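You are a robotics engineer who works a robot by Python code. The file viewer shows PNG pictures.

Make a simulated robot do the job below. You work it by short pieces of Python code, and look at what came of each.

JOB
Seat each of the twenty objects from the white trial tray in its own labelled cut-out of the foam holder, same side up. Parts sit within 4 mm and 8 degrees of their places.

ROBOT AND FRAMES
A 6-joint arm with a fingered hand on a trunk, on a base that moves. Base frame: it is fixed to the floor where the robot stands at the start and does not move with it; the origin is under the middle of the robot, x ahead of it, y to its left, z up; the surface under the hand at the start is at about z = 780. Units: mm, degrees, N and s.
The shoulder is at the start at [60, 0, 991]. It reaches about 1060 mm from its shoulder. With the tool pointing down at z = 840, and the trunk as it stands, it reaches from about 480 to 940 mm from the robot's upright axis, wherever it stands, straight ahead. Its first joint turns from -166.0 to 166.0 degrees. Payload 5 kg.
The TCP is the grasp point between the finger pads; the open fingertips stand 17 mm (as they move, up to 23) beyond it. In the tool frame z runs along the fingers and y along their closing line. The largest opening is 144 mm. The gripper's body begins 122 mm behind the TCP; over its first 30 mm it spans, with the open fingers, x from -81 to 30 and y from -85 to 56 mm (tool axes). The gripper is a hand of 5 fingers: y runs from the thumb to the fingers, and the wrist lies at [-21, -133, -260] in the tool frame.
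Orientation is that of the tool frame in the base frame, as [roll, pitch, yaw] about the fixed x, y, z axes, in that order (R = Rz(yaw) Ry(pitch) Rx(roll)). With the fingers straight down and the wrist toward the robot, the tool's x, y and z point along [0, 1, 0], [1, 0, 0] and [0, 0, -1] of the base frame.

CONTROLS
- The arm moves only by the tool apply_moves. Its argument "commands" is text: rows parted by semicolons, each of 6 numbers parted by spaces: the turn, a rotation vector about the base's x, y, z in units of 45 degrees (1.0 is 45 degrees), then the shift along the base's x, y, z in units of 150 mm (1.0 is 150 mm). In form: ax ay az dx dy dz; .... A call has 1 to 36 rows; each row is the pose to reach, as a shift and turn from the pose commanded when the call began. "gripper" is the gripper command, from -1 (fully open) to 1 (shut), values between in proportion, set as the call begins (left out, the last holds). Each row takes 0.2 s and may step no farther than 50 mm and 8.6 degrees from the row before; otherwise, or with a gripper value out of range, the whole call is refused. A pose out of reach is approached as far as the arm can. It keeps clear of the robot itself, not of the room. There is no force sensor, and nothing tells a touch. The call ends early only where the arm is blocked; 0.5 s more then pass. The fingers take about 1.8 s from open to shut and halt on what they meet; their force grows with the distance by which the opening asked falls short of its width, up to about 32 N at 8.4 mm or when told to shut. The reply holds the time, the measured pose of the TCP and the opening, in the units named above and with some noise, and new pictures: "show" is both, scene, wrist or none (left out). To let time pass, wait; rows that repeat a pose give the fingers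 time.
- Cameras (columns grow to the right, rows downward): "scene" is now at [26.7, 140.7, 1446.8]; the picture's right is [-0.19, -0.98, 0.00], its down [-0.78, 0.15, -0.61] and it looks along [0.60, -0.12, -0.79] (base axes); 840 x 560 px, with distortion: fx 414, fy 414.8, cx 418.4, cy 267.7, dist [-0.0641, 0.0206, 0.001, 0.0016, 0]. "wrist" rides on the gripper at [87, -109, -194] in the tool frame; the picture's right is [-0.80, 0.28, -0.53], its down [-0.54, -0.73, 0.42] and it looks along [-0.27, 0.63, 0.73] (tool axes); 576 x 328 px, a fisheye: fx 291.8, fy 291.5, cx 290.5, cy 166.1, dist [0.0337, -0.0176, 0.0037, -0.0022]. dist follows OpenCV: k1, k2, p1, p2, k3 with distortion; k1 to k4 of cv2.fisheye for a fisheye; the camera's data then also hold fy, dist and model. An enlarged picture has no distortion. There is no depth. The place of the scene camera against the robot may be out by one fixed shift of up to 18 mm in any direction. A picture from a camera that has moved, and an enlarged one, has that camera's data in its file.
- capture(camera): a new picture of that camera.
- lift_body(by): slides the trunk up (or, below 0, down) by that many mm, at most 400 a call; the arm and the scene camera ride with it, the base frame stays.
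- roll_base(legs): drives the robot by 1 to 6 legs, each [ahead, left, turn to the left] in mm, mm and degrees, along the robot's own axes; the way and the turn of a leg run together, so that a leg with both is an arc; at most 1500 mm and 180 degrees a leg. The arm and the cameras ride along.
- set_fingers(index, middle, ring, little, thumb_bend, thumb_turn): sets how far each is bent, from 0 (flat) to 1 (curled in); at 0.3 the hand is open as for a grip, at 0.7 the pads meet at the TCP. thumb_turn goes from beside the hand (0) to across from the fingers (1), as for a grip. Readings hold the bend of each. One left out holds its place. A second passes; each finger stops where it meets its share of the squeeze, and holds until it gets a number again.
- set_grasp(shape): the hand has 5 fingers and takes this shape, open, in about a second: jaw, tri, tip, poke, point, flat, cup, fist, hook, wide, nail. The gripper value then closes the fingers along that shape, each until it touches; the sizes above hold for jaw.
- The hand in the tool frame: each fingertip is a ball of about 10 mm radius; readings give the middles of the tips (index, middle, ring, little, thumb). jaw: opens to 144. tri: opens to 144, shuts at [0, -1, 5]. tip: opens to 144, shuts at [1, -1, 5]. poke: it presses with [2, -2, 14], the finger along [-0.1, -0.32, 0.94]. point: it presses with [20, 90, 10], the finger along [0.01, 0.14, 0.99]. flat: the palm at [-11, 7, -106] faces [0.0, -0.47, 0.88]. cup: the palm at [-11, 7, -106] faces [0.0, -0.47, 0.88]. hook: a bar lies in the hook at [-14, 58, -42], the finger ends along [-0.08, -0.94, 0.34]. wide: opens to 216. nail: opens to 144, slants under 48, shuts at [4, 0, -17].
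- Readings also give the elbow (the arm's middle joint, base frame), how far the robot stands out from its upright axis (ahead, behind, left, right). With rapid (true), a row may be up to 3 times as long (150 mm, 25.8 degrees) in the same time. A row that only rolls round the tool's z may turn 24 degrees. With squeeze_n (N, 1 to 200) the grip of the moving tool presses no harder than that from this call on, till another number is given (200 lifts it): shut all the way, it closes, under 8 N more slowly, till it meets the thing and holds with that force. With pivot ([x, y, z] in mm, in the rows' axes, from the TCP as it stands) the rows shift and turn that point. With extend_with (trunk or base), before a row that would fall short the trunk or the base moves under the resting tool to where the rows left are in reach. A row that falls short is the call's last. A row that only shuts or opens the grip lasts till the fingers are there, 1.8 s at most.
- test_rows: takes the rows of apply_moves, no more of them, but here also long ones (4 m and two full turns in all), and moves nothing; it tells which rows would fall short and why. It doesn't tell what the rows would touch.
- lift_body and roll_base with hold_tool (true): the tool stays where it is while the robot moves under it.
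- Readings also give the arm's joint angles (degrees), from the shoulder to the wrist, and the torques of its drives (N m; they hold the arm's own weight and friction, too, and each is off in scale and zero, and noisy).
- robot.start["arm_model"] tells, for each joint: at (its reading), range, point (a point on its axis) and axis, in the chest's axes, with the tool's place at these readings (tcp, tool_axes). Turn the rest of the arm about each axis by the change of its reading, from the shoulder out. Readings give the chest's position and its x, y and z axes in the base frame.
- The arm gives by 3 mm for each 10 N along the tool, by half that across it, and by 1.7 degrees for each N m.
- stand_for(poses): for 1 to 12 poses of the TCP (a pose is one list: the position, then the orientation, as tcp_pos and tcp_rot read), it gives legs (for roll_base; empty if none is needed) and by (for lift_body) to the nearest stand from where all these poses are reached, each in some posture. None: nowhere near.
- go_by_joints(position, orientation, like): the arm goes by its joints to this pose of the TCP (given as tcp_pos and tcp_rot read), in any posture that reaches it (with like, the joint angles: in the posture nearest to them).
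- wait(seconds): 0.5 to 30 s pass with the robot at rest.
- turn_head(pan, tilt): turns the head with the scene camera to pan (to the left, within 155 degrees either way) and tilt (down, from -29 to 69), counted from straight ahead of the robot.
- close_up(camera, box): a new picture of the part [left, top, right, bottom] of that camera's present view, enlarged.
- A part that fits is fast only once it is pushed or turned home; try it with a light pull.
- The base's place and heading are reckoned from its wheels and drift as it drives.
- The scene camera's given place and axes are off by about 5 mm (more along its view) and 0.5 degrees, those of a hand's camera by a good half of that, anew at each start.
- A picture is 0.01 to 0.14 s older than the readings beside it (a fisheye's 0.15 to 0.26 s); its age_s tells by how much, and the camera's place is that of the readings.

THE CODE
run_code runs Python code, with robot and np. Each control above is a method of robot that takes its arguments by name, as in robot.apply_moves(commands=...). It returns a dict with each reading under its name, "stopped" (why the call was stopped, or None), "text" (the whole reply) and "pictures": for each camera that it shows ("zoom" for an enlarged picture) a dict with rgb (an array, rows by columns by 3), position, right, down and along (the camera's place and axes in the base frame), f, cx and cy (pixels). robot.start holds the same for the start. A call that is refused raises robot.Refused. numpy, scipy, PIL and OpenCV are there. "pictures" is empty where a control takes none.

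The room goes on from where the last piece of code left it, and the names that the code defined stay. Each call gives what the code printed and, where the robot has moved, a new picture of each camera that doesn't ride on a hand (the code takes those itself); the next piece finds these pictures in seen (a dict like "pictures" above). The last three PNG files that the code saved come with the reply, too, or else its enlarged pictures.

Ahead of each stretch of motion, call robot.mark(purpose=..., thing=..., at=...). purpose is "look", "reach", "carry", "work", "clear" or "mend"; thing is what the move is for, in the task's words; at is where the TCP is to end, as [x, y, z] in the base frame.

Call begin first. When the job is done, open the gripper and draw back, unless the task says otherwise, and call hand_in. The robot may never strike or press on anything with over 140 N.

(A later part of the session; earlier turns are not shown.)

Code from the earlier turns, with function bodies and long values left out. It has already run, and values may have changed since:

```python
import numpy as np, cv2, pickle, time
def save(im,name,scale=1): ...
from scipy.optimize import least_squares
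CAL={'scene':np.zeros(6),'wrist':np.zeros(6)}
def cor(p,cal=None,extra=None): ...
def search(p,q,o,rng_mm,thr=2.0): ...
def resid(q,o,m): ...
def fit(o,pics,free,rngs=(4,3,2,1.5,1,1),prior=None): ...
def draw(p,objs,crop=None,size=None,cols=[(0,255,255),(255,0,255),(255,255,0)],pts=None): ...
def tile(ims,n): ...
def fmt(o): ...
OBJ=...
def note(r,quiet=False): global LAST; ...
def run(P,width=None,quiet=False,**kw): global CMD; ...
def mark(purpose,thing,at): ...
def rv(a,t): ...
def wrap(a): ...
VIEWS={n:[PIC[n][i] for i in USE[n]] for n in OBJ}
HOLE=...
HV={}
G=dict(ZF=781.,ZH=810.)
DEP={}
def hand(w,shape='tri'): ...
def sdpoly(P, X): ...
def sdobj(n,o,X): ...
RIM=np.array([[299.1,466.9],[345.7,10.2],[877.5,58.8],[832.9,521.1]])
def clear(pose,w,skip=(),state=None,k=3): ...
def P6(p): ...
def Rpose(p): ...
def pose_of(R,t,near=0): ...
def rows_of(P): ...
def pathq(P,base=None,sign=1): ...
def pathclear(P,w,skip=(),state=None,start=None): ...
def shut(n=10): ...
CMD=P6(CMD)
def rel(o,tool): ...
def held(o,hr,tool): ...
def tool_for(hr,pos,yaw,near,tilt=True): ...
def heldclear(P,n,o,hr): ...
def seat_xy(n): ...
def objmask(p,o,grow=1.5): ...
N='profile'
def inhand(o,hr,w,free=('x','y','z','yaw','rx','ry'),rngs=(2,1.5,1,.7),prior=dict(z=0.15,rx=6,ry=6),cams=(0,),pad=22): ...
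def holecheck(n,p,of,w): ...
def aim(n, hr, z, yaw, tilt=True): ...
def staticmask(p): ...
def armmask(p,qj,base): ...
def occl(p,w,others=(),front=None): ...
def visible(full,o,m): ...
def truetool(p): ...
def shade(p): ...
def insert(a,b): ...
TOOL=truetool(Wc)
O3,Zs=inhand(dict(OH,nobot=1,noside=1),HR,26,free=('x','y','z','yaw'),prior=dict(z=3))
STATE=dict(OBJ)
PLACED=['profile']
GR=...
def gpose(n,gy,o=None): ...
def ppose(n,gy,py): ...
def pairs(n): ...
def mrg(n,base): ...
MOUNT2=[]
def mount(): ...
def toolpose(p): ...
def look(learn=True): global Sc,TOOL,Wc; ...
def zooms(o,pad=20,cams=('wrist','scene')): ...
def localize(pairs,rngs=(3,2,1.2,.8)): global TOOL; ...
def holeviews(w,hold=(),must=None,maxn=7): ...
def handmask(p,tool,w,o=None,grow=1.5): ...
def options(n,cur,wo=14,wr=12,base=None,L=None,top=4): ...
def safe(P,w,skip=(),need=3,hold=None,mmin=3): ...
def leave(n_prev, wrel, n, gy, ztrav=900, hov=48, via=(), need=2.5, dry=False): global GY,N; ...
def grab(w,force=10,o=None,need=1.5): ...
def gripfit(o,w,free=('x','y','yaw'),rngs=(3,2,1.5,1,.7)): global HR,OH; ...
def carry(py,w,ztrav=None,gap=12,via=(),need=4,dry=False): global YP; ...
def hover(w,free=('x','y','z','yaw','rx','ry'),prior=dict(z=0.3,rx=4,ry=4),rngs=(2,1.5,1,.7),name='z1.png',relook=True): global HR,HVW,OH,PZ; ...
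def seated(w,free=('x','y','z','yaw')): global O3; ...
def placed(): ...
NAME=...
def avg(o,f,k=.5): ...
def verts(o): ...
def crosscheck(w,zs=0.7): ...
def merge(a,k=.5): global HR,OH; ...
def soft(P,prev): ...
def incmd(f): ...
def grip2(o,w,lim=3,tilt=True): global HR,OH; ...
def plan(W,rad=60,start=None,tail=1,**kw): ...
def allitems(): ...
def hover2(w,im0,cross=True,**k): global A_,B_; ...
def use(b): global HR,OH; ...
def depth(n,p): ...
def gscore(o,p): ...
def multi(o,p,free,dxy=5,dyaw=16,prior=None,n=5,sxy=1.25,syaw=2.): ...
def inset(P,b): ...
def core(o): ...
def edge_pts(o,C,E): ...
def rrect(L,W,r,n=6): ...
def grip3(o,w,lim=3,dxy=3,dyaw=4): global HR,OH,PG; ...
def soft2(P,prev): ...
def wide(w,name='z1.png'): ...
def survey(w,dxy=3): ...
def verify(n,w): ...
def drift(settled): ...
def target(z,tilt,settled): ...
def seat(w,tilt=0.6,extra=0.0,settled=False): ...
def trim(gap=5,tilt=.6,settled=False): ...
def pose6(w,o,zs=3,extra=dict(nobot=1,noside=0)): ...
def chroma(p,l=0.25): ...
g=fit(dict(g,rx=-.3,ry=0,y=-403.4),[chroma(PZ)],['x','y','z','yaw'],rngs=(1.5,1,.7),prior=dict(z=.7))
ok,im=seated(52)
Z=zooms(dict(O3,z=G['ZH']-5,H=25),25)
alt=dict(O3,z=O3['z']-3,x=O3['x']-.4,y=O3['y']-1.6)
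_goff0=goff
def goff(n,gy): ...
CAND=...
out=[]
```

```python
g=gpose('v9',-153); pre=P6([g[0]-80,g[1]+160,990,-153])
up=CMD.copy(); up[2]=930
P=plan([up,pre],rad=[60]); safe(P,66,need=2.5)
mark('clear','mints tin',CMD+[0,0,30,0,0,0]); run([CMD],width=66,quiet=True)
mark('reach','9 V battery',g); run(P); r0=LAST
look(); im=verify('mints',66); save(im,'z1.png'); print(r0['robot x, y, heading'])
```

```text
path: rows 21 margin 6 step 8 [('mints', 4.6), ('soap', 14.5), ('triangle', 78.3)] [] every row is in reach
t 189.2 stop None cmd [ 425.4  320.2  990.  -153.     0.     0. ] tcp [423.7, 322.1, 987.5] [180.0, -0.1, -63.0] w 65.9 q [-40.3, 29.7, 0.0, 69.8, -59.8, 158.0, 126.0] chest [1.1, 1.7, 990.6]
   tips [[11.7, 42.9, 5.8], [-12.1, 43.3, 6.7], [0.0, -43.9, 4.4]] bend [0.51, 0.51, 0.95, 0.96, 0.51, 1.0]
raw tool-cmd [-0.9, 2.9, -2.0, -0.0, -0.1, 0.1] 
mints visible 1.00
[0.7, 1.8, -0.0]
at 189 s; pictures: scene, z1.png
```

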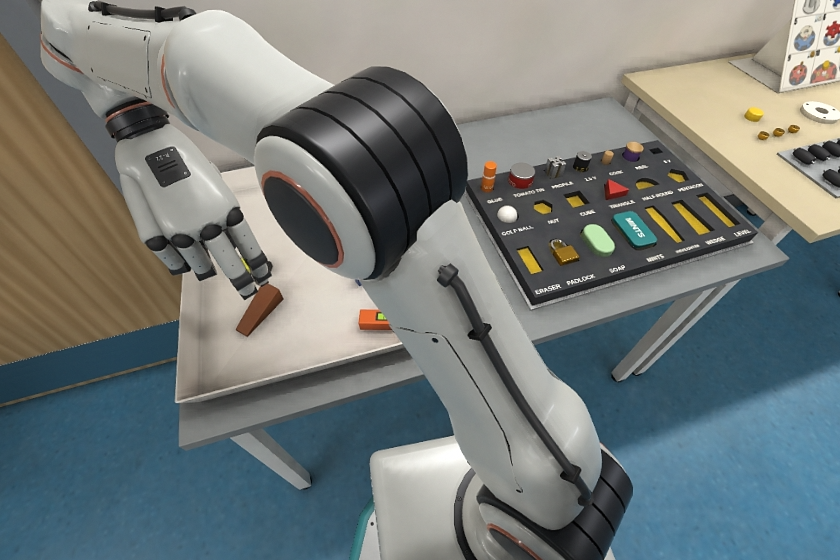

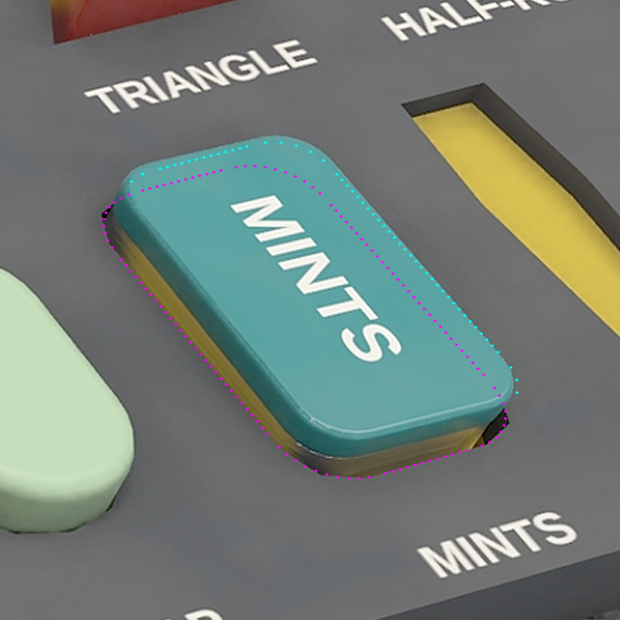

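```python
pickle.dump(dict(OBJ=OBJ,HOLE=HOLE,STATE=STATE,G=G,CAL=CAL,DEP=DEP,PLACED=PLACED,RIM=RIM),open('state1.pkl','wb'))
r1=note(robot.lift_body(by=-90)); print(r1['robot x, y, heading'])
assert not r1['stopped']
r2=note(robot.roll_base(legs=[[80,-160,0]])); print(r2['text'])
```

```text
t 190.9 stop None cmd [ 425.4  320.2  990.  -153.     0.     0. ] tcp [426.2, 322.7, 898.9] [180.0, -0.1, -63.0] w 65.9 q [-40.3, 29.8, 0.0, 69.7, -60.0, 158.1, 125.8] chest [0.4, 1.8, 900.8]
   tips [[11.7, 42.9, 5.8], [-12.1, 43.3, 6.7], [0.0, -43.9, 4.4]] bend [0.51, 0.51, 0.95, 0.96, 0.51, 1.0]
[0.7, 1.8, -0.0]
t 192.5 stop None cmd [ 425.4  320.2  990.  -153.     0.     0. ] tcp [505.2, 158.7, 899.2] [179.9, -0.1, -63.1] w 65.9 q [-40.3, 29.9, 0.0, 69.6, -59.9, 158.1, 125.9] chest [81.5, -163.1, 901.7]
   tips [[11.7, 42.9, 5.8], [-12.1, 43.3, 6.7], [0.0, -43.9, 4.4]] bend [0.51, 0.51, 0.95, 0.96, 0.51, 1.0]
time: 192.5
tcp_pos: [505.2, 158.7, 899.2]
tcp_rot: [179.9, -0.1, -63.1]
width: 65.9
shape: tri
bend: [0.51, 0.51, 0.95, 0.96, 0.51, 1.0]
fingertips: [[11.7, 42.9, 5.8], [-12.1, 43.3, 6.7], [-35.6, -10.2, -78.8], [-50.8, -12.3, -87.4], [0.0, -43.9, 4.4]]
joint angles: [-40.3, 29.9, 0.0, 69.6, -59.9, 158.1, 125.9]
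joint torques: [0.02, -28.41, 1.41, -13.12, 0.47, 1.35, 0.07]
elbow: [297.6, -27.5, 1187.8]
trunk travel left (down, up): [-310.0, 280.0]
robot x, y, heading: [75.4, -164.9, -0.1]
stands out: [596.0, 319.0, 473.0, 319.0]
chest position: [81.5, -163.1, 901.7]
chest axes: [[1.0, -0.0018, -0.0008], [0.0018, 1.0, -0.0018], [0.0008, 0.0018, 1.0]]
head pan, tilt: [-10.8, 52.4]
at 192 s; pictures: scene
```

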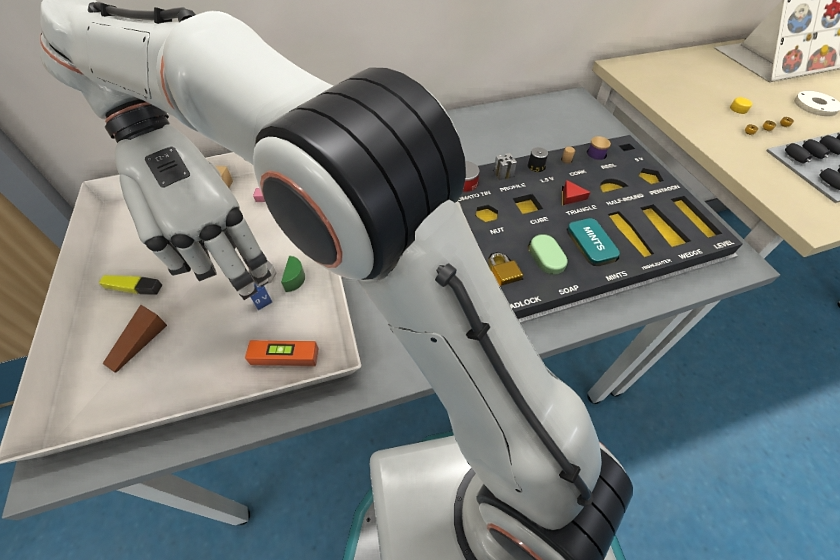

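```python
import re
CMD=P6([505.9,156,900.5,-152.9])
D=[]
for k in range(6):
    d=np.full(3,k/6); t=robot.test_rows(commands='0 0 0 %f %f %f'%tuple(d/150))['text']; A=np.array(eval(t.split('(base frame):')[1].strip().split('\n')[0]))
    D.append(A-d-(np.array(LAST['fingertips'])@Rpose(CMD).T+CMD[:3]))
print(np.mean(D,0),np.mean(D,(0,1)))
BASE=(81.5,-163.1,0.1,901.7)
look(learn=False)
def moved(o,t):
    c,s=np.cos(np.radians(t[2])),np.sin(np.radians(t[2])); x,y=o['x']-550,o['y']
    return dict(o,x=550+c*x-s*y+t[0],y=s*x+c*y+t[1],yaw=o.get('yaw',0)+t[2],z=o['z']+t[3])
def regist(prs,t0=np.zeros(4),rngs=(6,4,3,2,1.2,.8),zs=1.0):
    t=t0.copy()
    for rg in rngs:
        M=[search(p,cor(p),moved(o,t),rg) for o,p in prs]
        t=least_squares(lambda x:np.concatenate([resid(cor(p),moved(o,x),m)*m['w'] for (o,p),m in zip(prs,M)]+[[x[3]/zs]]),t,loss='cauchy',f_scale=max(.3,rg/4),max_nfev=10).x
    print(np.round(t,2).tolist(),[round(float(np.median(np.abs(resid(cor(p),moved(o,t),m)))),2) for (o,p),m in zip(prs,M)]); return t
PS=[(HOLE[n],zooms(HOLE[n],15,('scene',))[0]) for n in('nut','cube','half','pentagon','v9','hl','wedge','level')]+[(OBJ[n],zooms(OBJ[n],15,('scene',))[0]) for n in('level','wedge','hl','half')]
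def coarse(prs):
    C=[(sum(gscore(moved(o,[a,b,0,0]),p) for o,p in prs),a,b) for a in np.arange(-10,10.1,1.5) for b in np.arange(-10,10.1,1.5)]; _,a,b=max(C); return np.array([a,b,0,0.])
ts=regist(PS,coarse(PS[-4:]),rngs=(4,3,2,1.2,.8))
PW=[]
for n in('v9','nut','half','level'):
    z=zooms(OBJ[n],20,('wrist',))
    if z: z[0]['mask']=occl(z[0],66,front=OBJ[n]); PW.append((OBJ[n],z[0]))
tw_=regist(PW,ts*[1,1,1,0],rngs=(3,2,1.2,.8))
save(tile([draw(p,moved(o,ts),1.4,300) for o,p in PS]+[draw(p,moved(o,tw_),1.4,300) for o,p in PW],6),'z1.png')
```

```text
[[-0.6  0.9 -2.6]
 [-0.3  1.2 -1.7]
 [-0.3  0.4 -2.2]
 [-0.6  1.1 -2.8]
 [-0.4  0.9 -2. ]] [-0.4  0.9 -2.3]
raw tool-cmd [-1.4, 3.5, -2.8, -0.1, -0.1, 0.1] 
[0.14, -2.34, -0.09, -0.12] [0.04, 0.03, 0.05, 0.06, 0.03, 0.05, 0.02, 0.07, 0.19, 0.08, 0.09, 0.21]
[2.34, -1.78, 0.09, -0.05] [0.17, 0.16, 0.23, 0.19]
at 192 s; pictures: scene, z1.png
```

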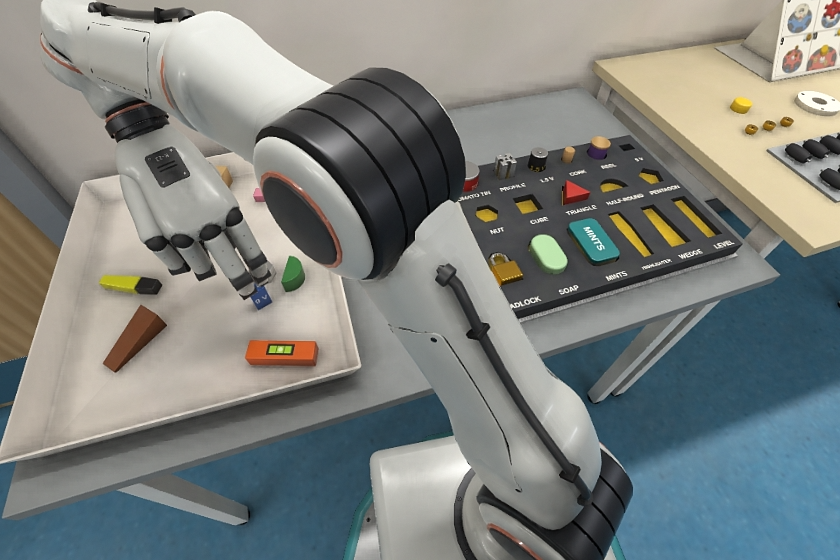

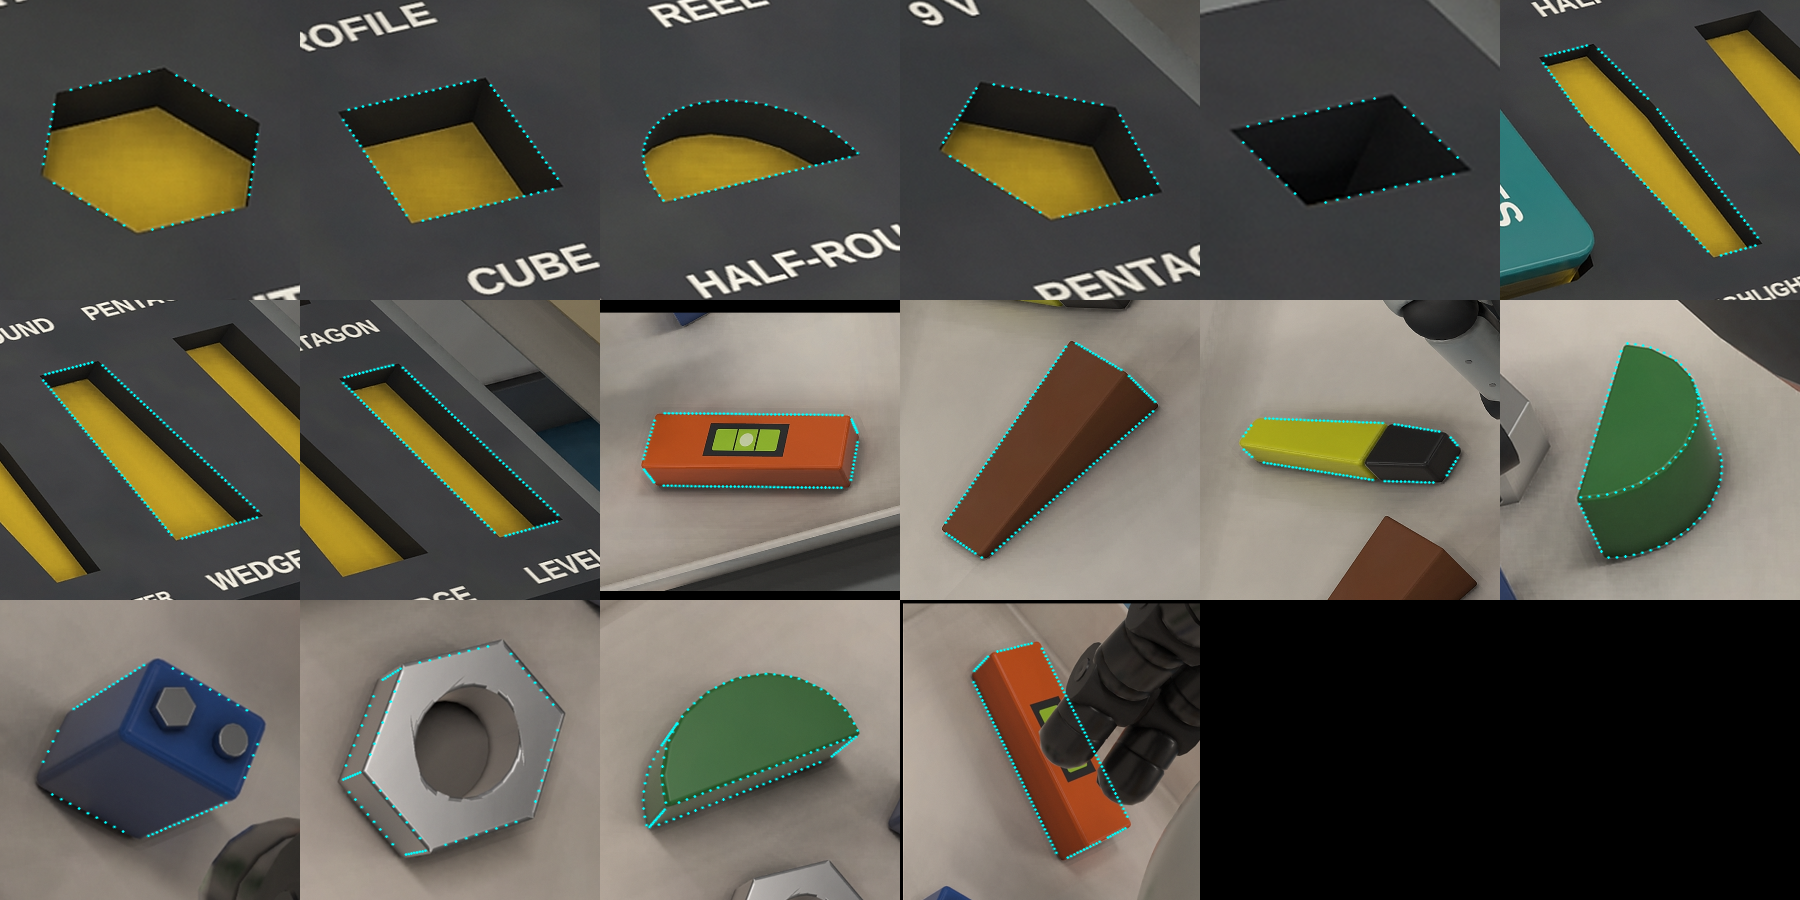

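```python
t=np.array([0.5,-2.3,-0.07,0])
for Dd in (OBJ,HOLE):
    for n in Dd: Dd[n].update(moved(Dd[n],t)); Dd[n].pop('q',0)
for n in STATE: STATE[n]=moved(STATE[n],t) if n in PLACED else OBJ[n]
RIM=np.array([[moved(dict(x=a,y=b,z=0),t)[k] for k in 'xy'] for a,b in RIM])
def movepic(p,t):
    R=rv(np.array([0,0,1.]),np.radians(t[2])); q=dict(p); q['position']=R@(np.array(p['position'])-[550,0,0])+[550+t[0],t[1],0]
    for k in('right','down','along'): q[k]=R@np.array(p[k])
    return q
VIEWS={n:[movepic(p,t) for p in L] for n,L in VIEWS.items()}; HV={n:[movepic(p,t) for p in L] for n,L in HV.items()}
CMD=CMD+[-.6,1.0,-2.0,0,0,0]; MOUNT2_SAVE=list(MOUNT2)
_look=look
RAW=[]
def look(learn=False):
    _look(learn=False); RAW.append(np.r_[(toolpose(Wc)-CMD)[:4],np.array(LAST['tcp_pos'])-CMD[:3]])
N='v9';GY=OBJ['v9']['yaw']-90
o=dict(OBJ[N],x=OBJ[N]['x']+1.2,y=OBJ[N]['y']+.1); g=gpose(N,GY,o); print(g,clear(g,32,[N]))
P=plan([[*g[:2],CMD[2]-15,g[3]],g],rad=10); safe(P,34,skip=[N],need=1.5); run(P,width=33)
f,p=survey(33); save(draw(p,f,2.2,620),'z1.png'); print('object in tool',rel(f,TOOL)[1],RAW[-1])
```

```text
[ 507.3  158.1  823.9 -153.1    0.     0. ] [('nut', 9.3), ('half', 23.8), ('level', 31.1)]
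path: rows 5 margin 7 step 8 [('nut', 8.7), ('half', 24.5), ('level', 30.6)] [] every row is in reach
t 194.5 stop None cmd [ 507.3  158.1  823.9 -153.1    0.     0. ] tcp [506.9, 158.3, 822.9] [180.0, -0.1, -63.1] w 30.9 q [-40.2, 32.0, 0.0, 76.9, -43.2, 136.5, 141.6] chest [81.6, -163.5, 901.7]
   tips [[12.2, 26.9, 5.9], [-11.9, 26.0, 5.9], [-0.4, -27.7, 4.9]] bend [0.61, 0.61, 0.95, 0.96, 0.62, 1.0]
raw tool-cmd [-0.8, -0.9, -1.2, -0.0, -0.2, 0.0] 
map  x=506.1 y=158.0 L=25.6 W=16.5 H=44.5 yaw=-63.1 z=784.4 sil=1.0 b=1.5 
seen x=507.0 y=157.3 L=25.6 W=16.5 H=44.5 yaw=-61.3 z=784.4 sil=1.0 b=1.5 [(0.11, 49, 62)]
object in tool [ 0.3  0.1 39. ] [-0.8 -0.9 -1.2 -0.  -0.4  0.2 -1. ]
at 195 s; pictures: scene, z1.png
```

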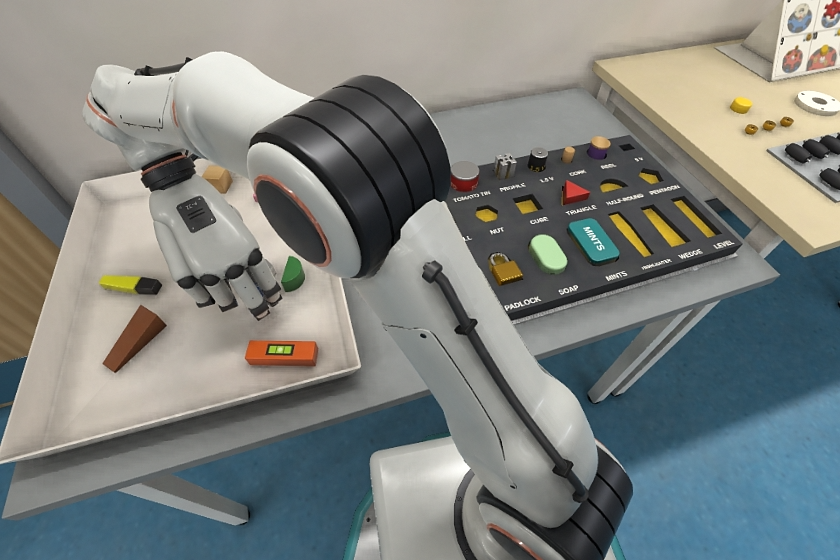

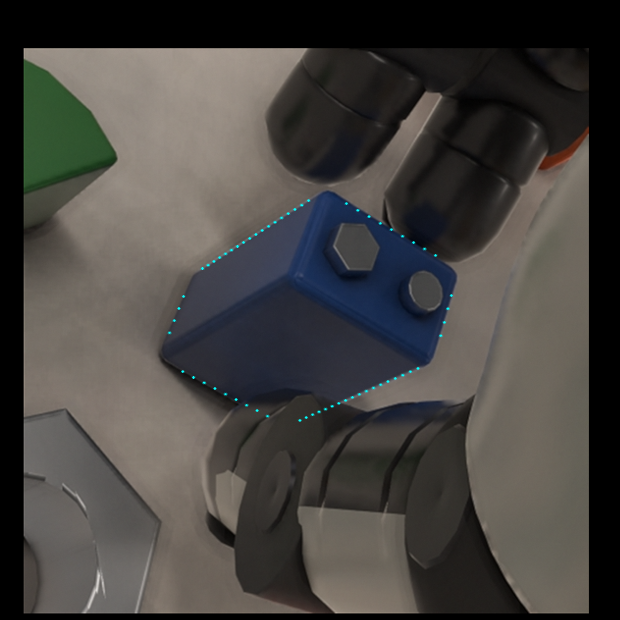

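```python
shut(8)
im0=grip3(f,14,dyaw=6)
carry(7,14,ztrav=866)
hover2(14,im0,prior=dict(z=.2,rx=3,ry=3)); print(RAW[-2:])
```

```text
t 196.0 stop None cmd [ 507.3  158.1  823.9 -153.1    0.     0. ] tcp [506.9, 158.3, 822.6] [179.9, -0.1, -63.1] w 13.2 q [-40.2, 32.1, 0.0, 76.9, -43.2, 136.5, 141.6] chest [81.7, -163.5, 901.7]
   tips [[12.0, 17.0, 5.7], [-11.7, 16.5, 4.9], [0.2, -17.0, 3.7]] bend [0.66, 0.66, 0.98, 0.99, 0.66, 1.0]
raw tool-cmd [-0.8, -0.9, -1.5, -0.1, -0.2, 0.1] 
in grip x=506.6 y=158.2 L=25.6 W=16.5 H=44.5 yaw=-63.2 z=784.4 sil=1.0 b=1.5 [(0.16, 36, 62)] tool frame [-0.7  0.1 38.9] yaw in tool 89.9
path: rows 31 margin 6 step 22 [('nut', 18.2), ('half', 19.8), ('level', 37.4)] [('dbat', 18.0), ('spool', 22.9), ('nut', 26.0)] every row is in reach
t 203.3 stop None cmd [ 740.2 -601.5  864.4    6.9    0.     0. ] tcp [739.1, -601.8, 865.1] [180.0, 0.0, 96.6] w 11.1 q [45.1, 39.2, 0.0, 59.8, 13.4, 71.0, -82.9] chest [81.0, -164.6, 900.7]
   tips [[12.0, 16.3, 6.0], [-12.7, 15.3, 4.5], [0.2, -17.0, 3.7]] bend [0.66, 0.67, 1.0, 1.0, 0.67, 1.0]
raw tool-cmd [-0.8, 1.1, -0.4, -0.3, 0.0, -0.2] 
['v9', 'half']
located tool-cmd [0.24, 0.14, -0.22, -0.22, 0.02, -0.16] [(0.02, 17), (0.1, 65)]
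pred x=740.7 y=-602.1 L=25.6 W=16.5 H=44.5 yaw=96.6 z=825.3 sil=1.0 b=1.5 rx=-0.1 ry=-0.1 
fit  x=738.7 y=-601.7 L=25.6 W=16.5 H=44.5 yaw=96.3 z=825.3 sil=1.0 b=1.5 rx=-1.4 ry=1.4 [(0.07, 39, 62)]
off seat [-1.6  0.5] yaw -0.5 gap 11.8
scene sees 0.50
scene frame [0.03, -0.09, 0.06, 0.0, -0.01, -0.04] 3 scene alone: off seat [-0.5, 0.38] [(0.14, 38, 62)] | both [-0.57, 0.26] dz -0.0 [(0.18, 27, 62), (0.14, 37, 62)]
[array([-0.8, -0.9, -1.5, -0.1, -0.4,  0.2, -1.3]), array([-0.8,  1.1, -0.4, -0.3, -1.1, -0.3,  0.7])]
at 203 s; pictures: scene, z1.png
```

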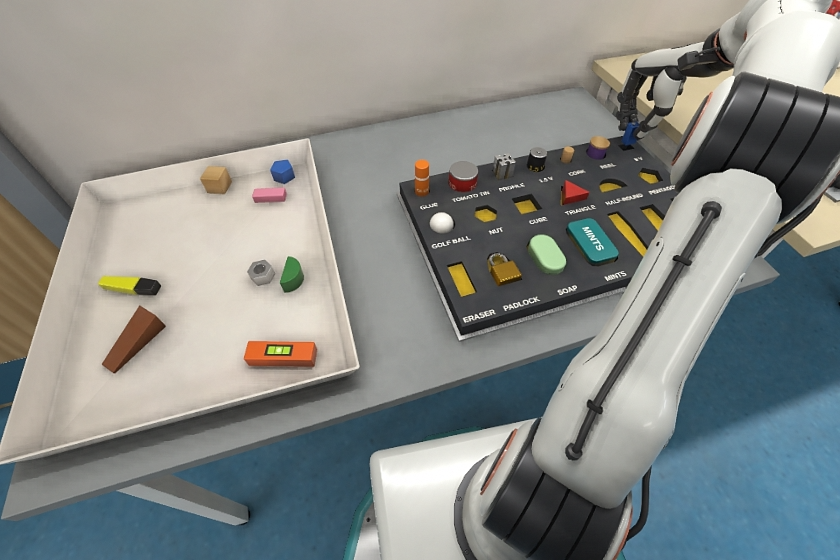

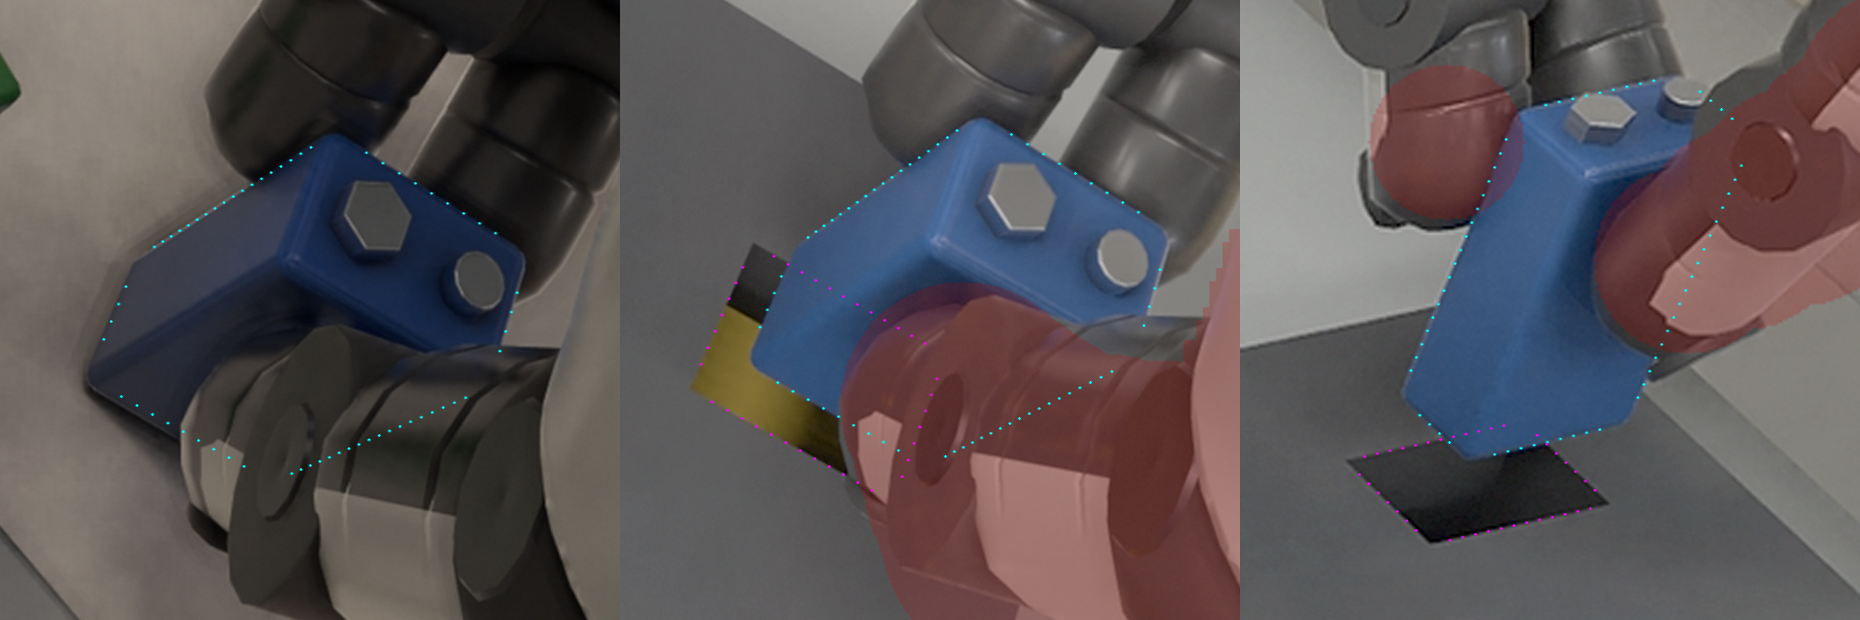

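```python
merge(A_)
seat(14); ok,im=seated(14); ims=[im]; save(im,'z1.png'); print(ok)
if ok:
    placed(); options('nut',CMD[3],L=[(round(OBJ['nut']['yaw']+30+60*a,1),b) for a in(-3,-2,-1,0) for b in(-113,-53,7)],top=6)
```

```text
shift [ 0.5 -1.8 -7.9  0.4  0.8 -0.9] to fall 0.4 [('spool', 37.7), ('cork', 117.8), ('dbat', 180.5)]
t 205.2 stop None cmd [ 740.7 -603.3  832.2    7.3    0.8   -0.9] tcp [739.5, -602.7, 832.6] [179.1, -0.9, 97.1] w 11.1 q [45.7, 40.7, 0.0, 62.1, 17.0, 68.3, -85.5] chest [80.9, -164.6, 900.8]
   tips [[12.0, 16.3, 6.0], [-12.7, 15.3, 4.5], [0.2, -17.0, 3.7]] bend [0.66, 0.67, 1.0, 1.0, 0.67, 1.0]
raw tool-cmd [-1.3, 1.9, -0.2, -0.2, 0.1, 0.1] 
located tool-cmd [0.19, 1.62, 1.01, -0.13, 0.11, 0.09] [(0.09, 65)]
pred x=740.2 y=-601.4 L=25.6 W=16.5 H=44.5 yaw=96.8 z=794.3 sil=1.0 b=1.5 rx=-0.5 ry=0.7 nobot=1.0 noside=1.0 
fit  x=739.8 y=-601.8 L=25.6 W=16.5 H=44.5 yaw=96.1 z=794.3 sil=1.0 b=1.5 rx=-0.5 ry=0.7 nobot=1.0 noside=1.0 [(0.02, 12, 13)]
below foam top 19.2 of 20.75 off seat [-0.5  0.4]
True
   nut (np.float64(4.9), -53, 25, 19, ('half', 20.7), ('ball', 27.1))
   nut (np.float64(4.9), -113, 25, 42, ('half', 20.7), ('ball', 26.9))
   nut (np.float64(4.9), 7, 25, 17, ('half', 20.7), ('tomato', 3.6))
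   nut (np.float64(-55.1), -53, 47, 19, ('half', -5.2), ('ball', 27.1))
   nut (np.float64(-55.1), -113, 47, 42, ('half', -5.2), ('ball', 26.9))
   nut (np.float64(-55.1), 7, 47, 17, ('half', -5.2), ('tomato', 3.6))
at 205 s; pictures: scene, z1.png
```

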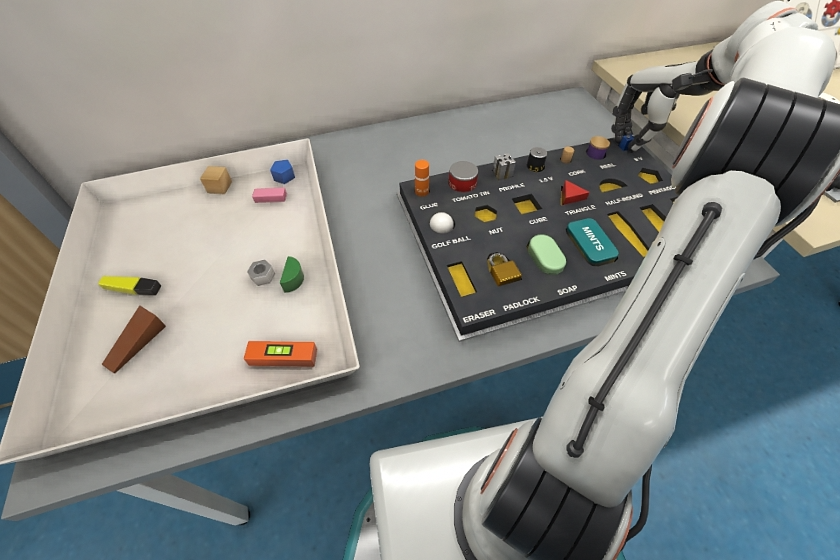

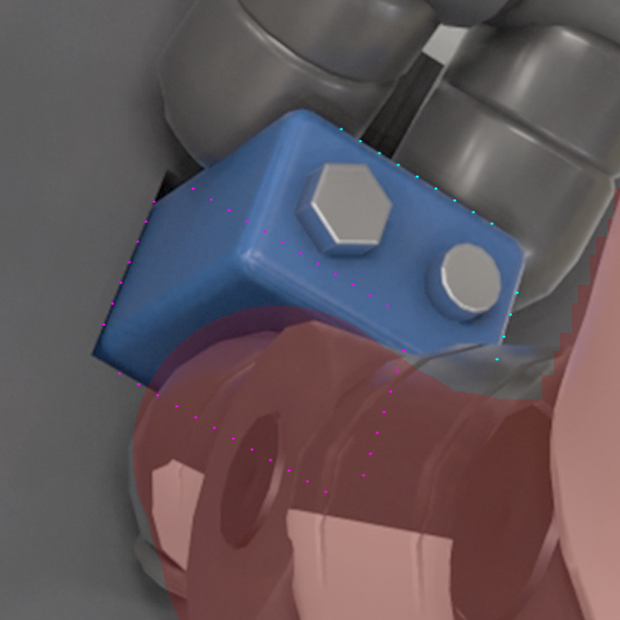

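```python
leave('v9',30,'nut',4.9,ztrav=892); f,p=survey(30); print(RAW[-1])
save(np.hstack([verify('v9',30),draw(p,f,1.5,620)]),'z1.png')
```

```text
path: rows 22 margin 23 step 13 [('glue', 3.4), ('v9', 5.9), ('dbat', 26.2)] [] every row is in reach
t 212.4 stop None cmd [563.  158.4 853.9   4.9   0.    0. ] tcp [560.9, 157.5, 853.8] [-179.8, 0.1, 95.0] w 30.3 q [-44.8, -2.7, 0.0, 118.3, -48.7, 47.0, 50.8] chest [80.1, -164.2, 901.4]
   tips [[12.1, 24.9, 6.0], [-12.7, 24.7, 5.7], [-0.2, -26.0, 4.1]] bend [0.61, 0.62, 0.95, 0.96, 0.61, 1.0]
raw tool-cmd [-1.2, -0.8, 0.9, 0.0, -0.1, -0.1] 
map  n=6.0 x=563.0 y=158.4 R=20.1 H=21.8 yaw=34.9 z=784.4 
seen n=6.0 x=563.9 y=159.0 R=20.1 H=21.8 yaw=35.5 z=784.4 [(0.16, 72, 104)]
[-1.2 -0.8  0.9  0.  -2.1 -0.9 -0.1]
v9 visible 0.00
at 212 s; pictures: scene, z1.png
```

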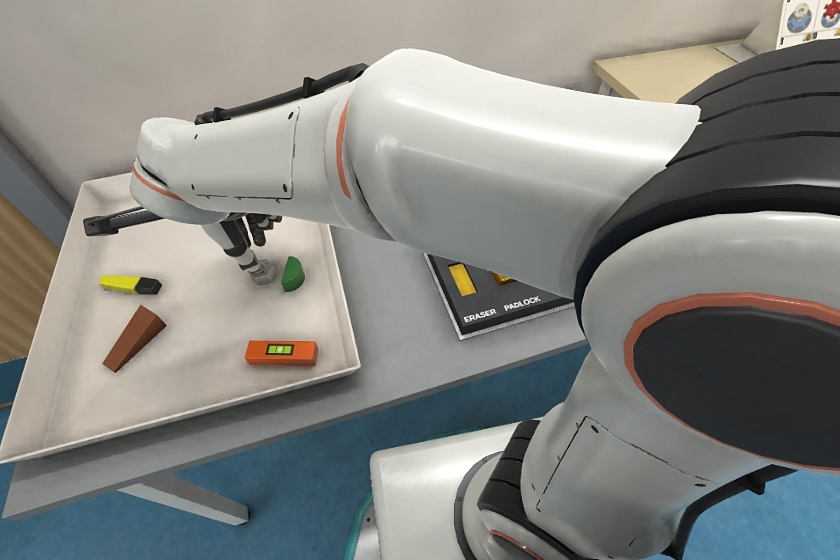

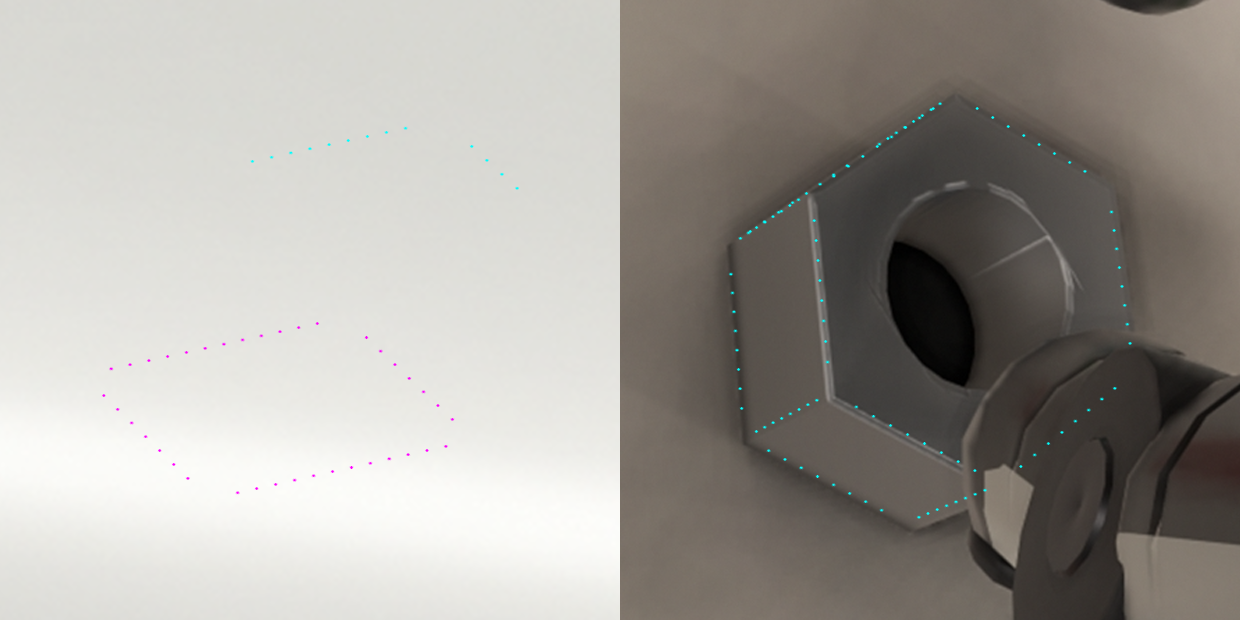

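```python
def leave(n_prev,wrel,n,gy,ztrav=895,hov=48,need=2.5,tail=1):
    global N,GY
    g=gpose(n,gy); hv=g.copy(); hv[2]=max(g[2]+hov,G['ZF']+OBJ[n].get('H',43)+34)
    for zt in np.arange(max(ztrav,hv[2]),960,8):
        up=CMD.copy(); up[2]=zt; up[4:]=0; top=hv.copy(); top[2]=zt
        P=plan([up]+([top] if zt>hv[2]+1 else [])+[hv],rad=[min(40,max(10,zt-CMD[2]-25)),60],tail=tail)
        hi=P[P[:,2]>CMD[2]+35]; c=pathclear(hi[1:],wrel,start=hi[0])
        if c[0][1]>=15: break
    print('travel z',zt); safe(P,wrel,need=need)
    mark('clear',NAME[n_prev],CMD+[0,0,30,0,0,0]); run([CMD],width=wrel,quiet=True)
    mark('reach',NAME[n],g); run(P); N=n;GY=gy
OBJ[N]['R']=f['R']=20.35; GR['nut']=(16,35.5)
o=avg(OBJ[N],incmd(f),.7); grab(51,12,o)
im0=grip3(o,33,dyaw=6)
carry(-53,33,ztrav=862,need=8)
hover2(33,im0,prior=dict(z=.2,rx=2,ry=2)); print(RAW[-2:])
```

```text
path: rows 4 margin 25 step 4 [('half', 21.3), ('rim', 61.1), ('level', 78.0)] [] every row is in reach
own clearance [('nut', 7.4), ('rim', 61.1), ('wall', 296.9)]
t 214.9 stop None cmd [564.  159.  805.9   4.9   0.    0. ] tcp [564.6, 160.2, 804.8] [-179.8, 0.1, 95.0] w 32.1 q [-44.8, 1.1, 0.0, 121.5, -52.7, 40.6, 59.8] chest [80.2, -164.1, 901.4]
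   tips [[11.6, 23.5, 5.9], [-11.9, 25.1, 5.2], [-0.2, -29.3, 3.1]] bend [0.62, 0.62, 0.96, 0.98, 0.6, 1.0]
raw tool-cmd [1.0, 1.3, -1.4, 0.1, -0.1, 0.1] 
in grip n=6.0 x=561.6 y=158.3 R=20.4 H=21.8 yaw=35.5 z=784.4 [(0.14, 67, 104)] tool frame [-1.1 -2.8 20.9] yaw in tool 30.6
path: rows 19 margin 22 step 6 [('half', 23.5), ('glue', 26.0), ('tomato', 33.5)] [('half', 24.4), ('ball', 30.0), ('rim', 32.6)] every row is in reach
t 218.9 stop None cmd [ 607.8 -248.4  846.4  -53.7    0.     0. ] tcp [608.1, -250.2, 846.7] [180.0, 0.1, 35.9] w 30.4 q [-1.6, -8.1, 0.0, 124.9, -56.6, 56.5, 64.8] chest [79.8, -164.9, 901.9]
   tips [[12.1, 24.2, 5.0], [-12.9, 25.1, 5.7], [-0.2, -27.1, 3.7]] bend [0.62, 0.62, 1.0, 1.0, 0.61, 1.0]
raw tool-cmd [1.0, -1.0, -1.0, -0.3, 0.1, 0.0] 
['nut']
located tool-cmd [0.52, -1.05, 0.08, -0.2, -0.02, -0.0] [(0.03, 21)]
pred n=6.0 x=605.8 y=-247.8 R=20.4 H=21.8 yaw=-23.4 z=825.6 rx=-0.0 ry=-0.1 
fit  n=6.0 x=606.3 y=-248.7 R=20.4 H=21.8 yaw=-25.7 z=825.6 rx=0.3 ry=-0.4 [(0.06, 67, 104)]
off seat [ 1.  -1.9] yaw -2.6 gap 12.1
scene sees 0.67
scene frame [-0.09, -0.08, 0.0, 0.01, -0.01, -0.01] 2 scene alone: off seat [-0.13, -2.5] [(0.11, 48, 88)] | both [1.15, -3.07] dz -1.4 [(0.06, 70, 104), (0.24, 53, 88)]
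[array([ 1. ,  1.3, -1.4,  0.1,  0.6,  1.2, -1.1]), array([ 1. , -1. , -1. , -0.3,  0.3, -1.8,  0.3])]
at 219 s; pictures: scene, z1.png
```

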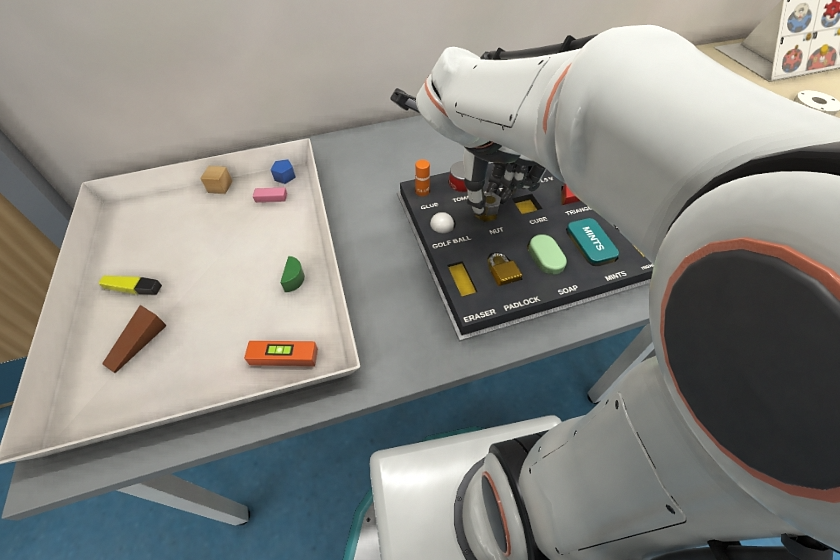

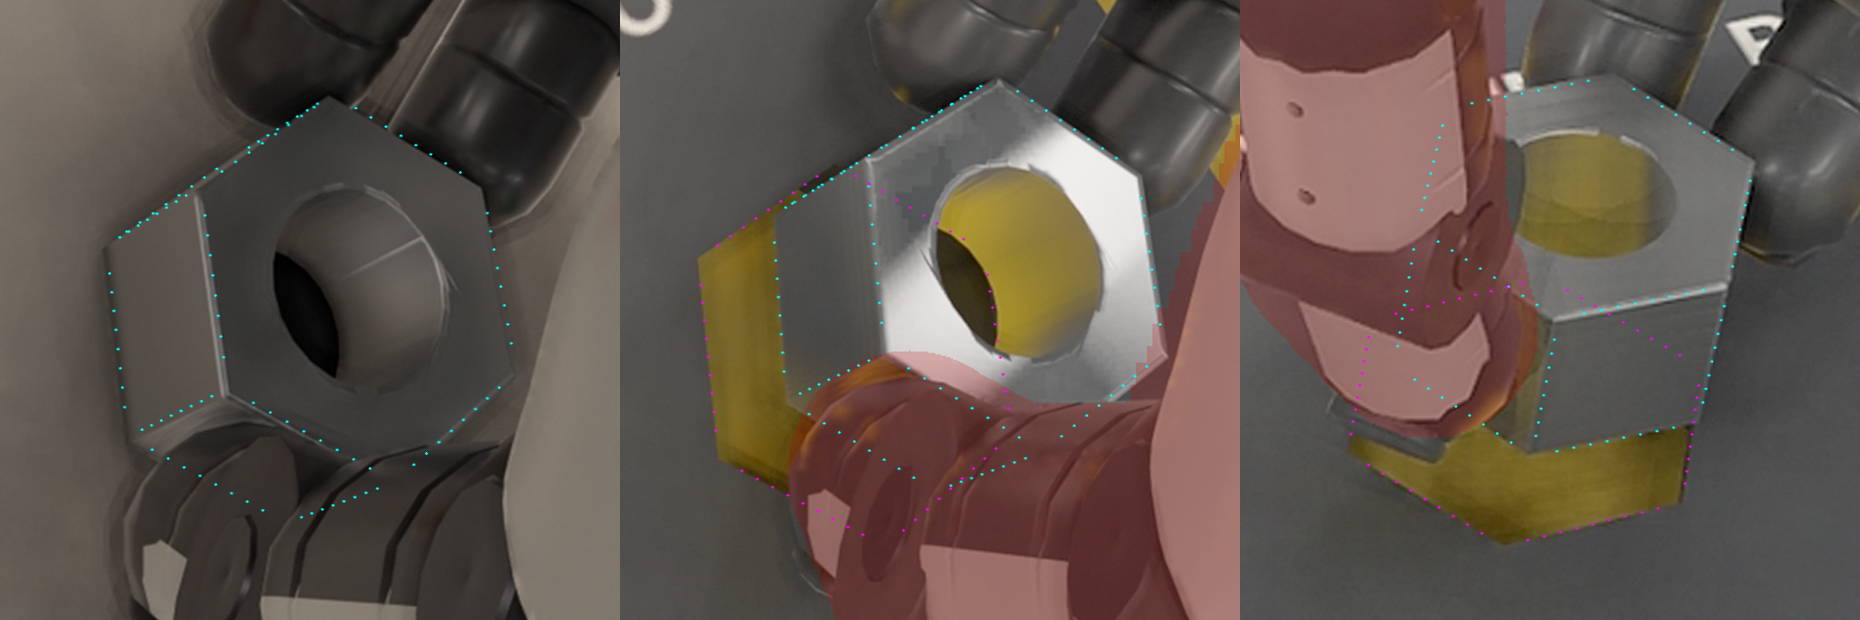

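```python
use(dict(B_,x=B_['x']-.3,y=B_['y']+.3,z=B_['z']+.3))
seat(33); ok,im=seated(33); wide(33); print(ok,RAW[-1])
```

```text
shift [-0.7  1.5 -6.9  2.5 -0.2  0.3] to fall 5.7 [('ball', 28.9), ('profile', 30.1), ('tomato', 30.4)]
t 220.2 stop None cmd [ 607.1 -246.9  830.9  -51.2   -0.2    0.3] tcp [606.9, -247.8, 830.3] [179.7, 0.4, 38.4] w 32.3 q [-1.6, -7.8, 0.0, 127.0, -57.2, 52.9, 65.9] chest [79.9, -164.9, 901.9]
   tips [[12.1, 24.2, 5.0], [-12.7, 24.3, 7.0], [-0.7, -26.6, 2.9]] bend [0.62, 0.62, 1.0, 1.0, 0.6, 1.0]
raw tool-cmd [-1.1, -0.7, 0.2, -0.4, -0.3, -0.2] 
located tool-cmd [-0.2, -0.24, 0.08, -0.24, -0.18, -0.16] [(0.06, 9)]
pred n=6.0 x=604.7 y=-247.5 R=20.4 H=21.8 yaw=-23.3 z=809.0 rx=-0.0 ry=-0.3 nobot=1.0 noside=1.0 
fit  n=6.0 x=604.8 y=-247.9 R=20.4 H=21.8 yaw=-23.3 z=809.0 rx=-0.0 ry=-0.3 nobot=1.0 noside=1.0 [(0.1, 29, 48)]
below foam top 4.5 of 10.25 off seat [-0.5 -1.1]
True [-1.1 -0.7  0.2 -0.4 -0.2 -0.9 -0.6]
at 220 s; pictures: scene, z1.png
```

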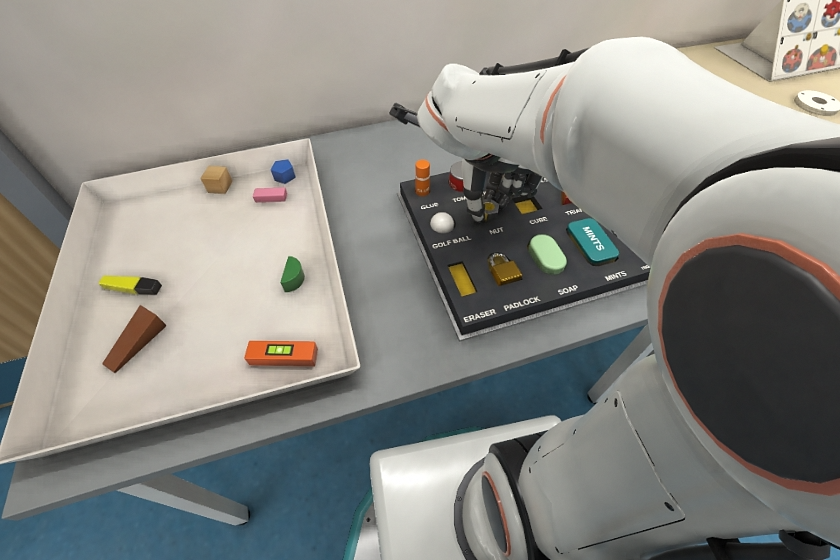

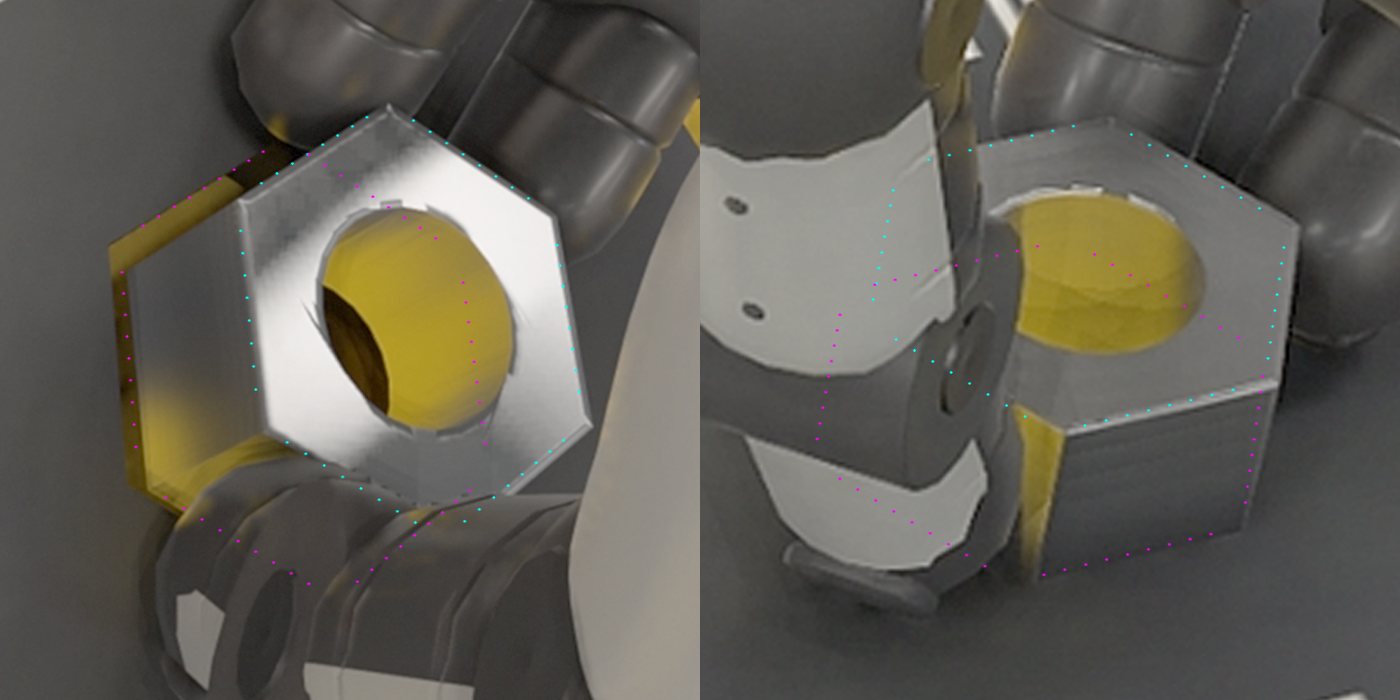

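```python
placed(); options('half',CMD[3]); leave('nut',46,'half',round(OBJ['half']['yaw'],1)); f,p=survey(46); print(RAW[-1])
save(np.hstack([verify('nut',46),draw(p,f,1.5,620)]),'z1.png')
```

```text
half (-103.6, 6.9, 31, 42, ('rim', 9.1), ('spool', 8.6))
   half (76.4, -173.1, 26, -15, ('rim', 18.4), ('spool', 24.6))
travel z 895
path: rows 13 margin 20 step 10 [('nut', 4.8), ('ball', 30.0), ('profile', 30.7)] [] every row is in reach
t 226.2 stop None cmd [ 544.5  102.4  861.4 -103.6    0.     0. ] tcp [543.6, 102.7, 859.8] [-179.9, -0.1, -13.7] w 45.4 q [-44.1, 22.9, 0.0, 85.1, -66.4, 130.1, 101.5] chest [80.4, -162.9, 900.8]
   tips [[13.0, 32.5, 6.1], [-12.0, 32.8, 6.4], [-0.1, -34.4, 3.5]] bend [0.57, 0.57, 0.95, 0.96, 0.57, 1.0]
raw tool-cmd [-1.0, 0.3, -0.2, -0.0, -0.0, -0.1] 
map  x=544.5 y=102.4 L=54.6 W=27.2 H=29.5 yaw=-103.6 z=784.4 
seen x=545.2 y=102.5 L=54.6 W=27.2 H=29.5 yaw=-105.4 z=784.4 [(0.17, 88, 128)]
[-1.   0.3 -0.2 -0.  -0.9  0.3 -1.6]
nut visible 0.00
at 226 s; pictures: scene, z1.png
```

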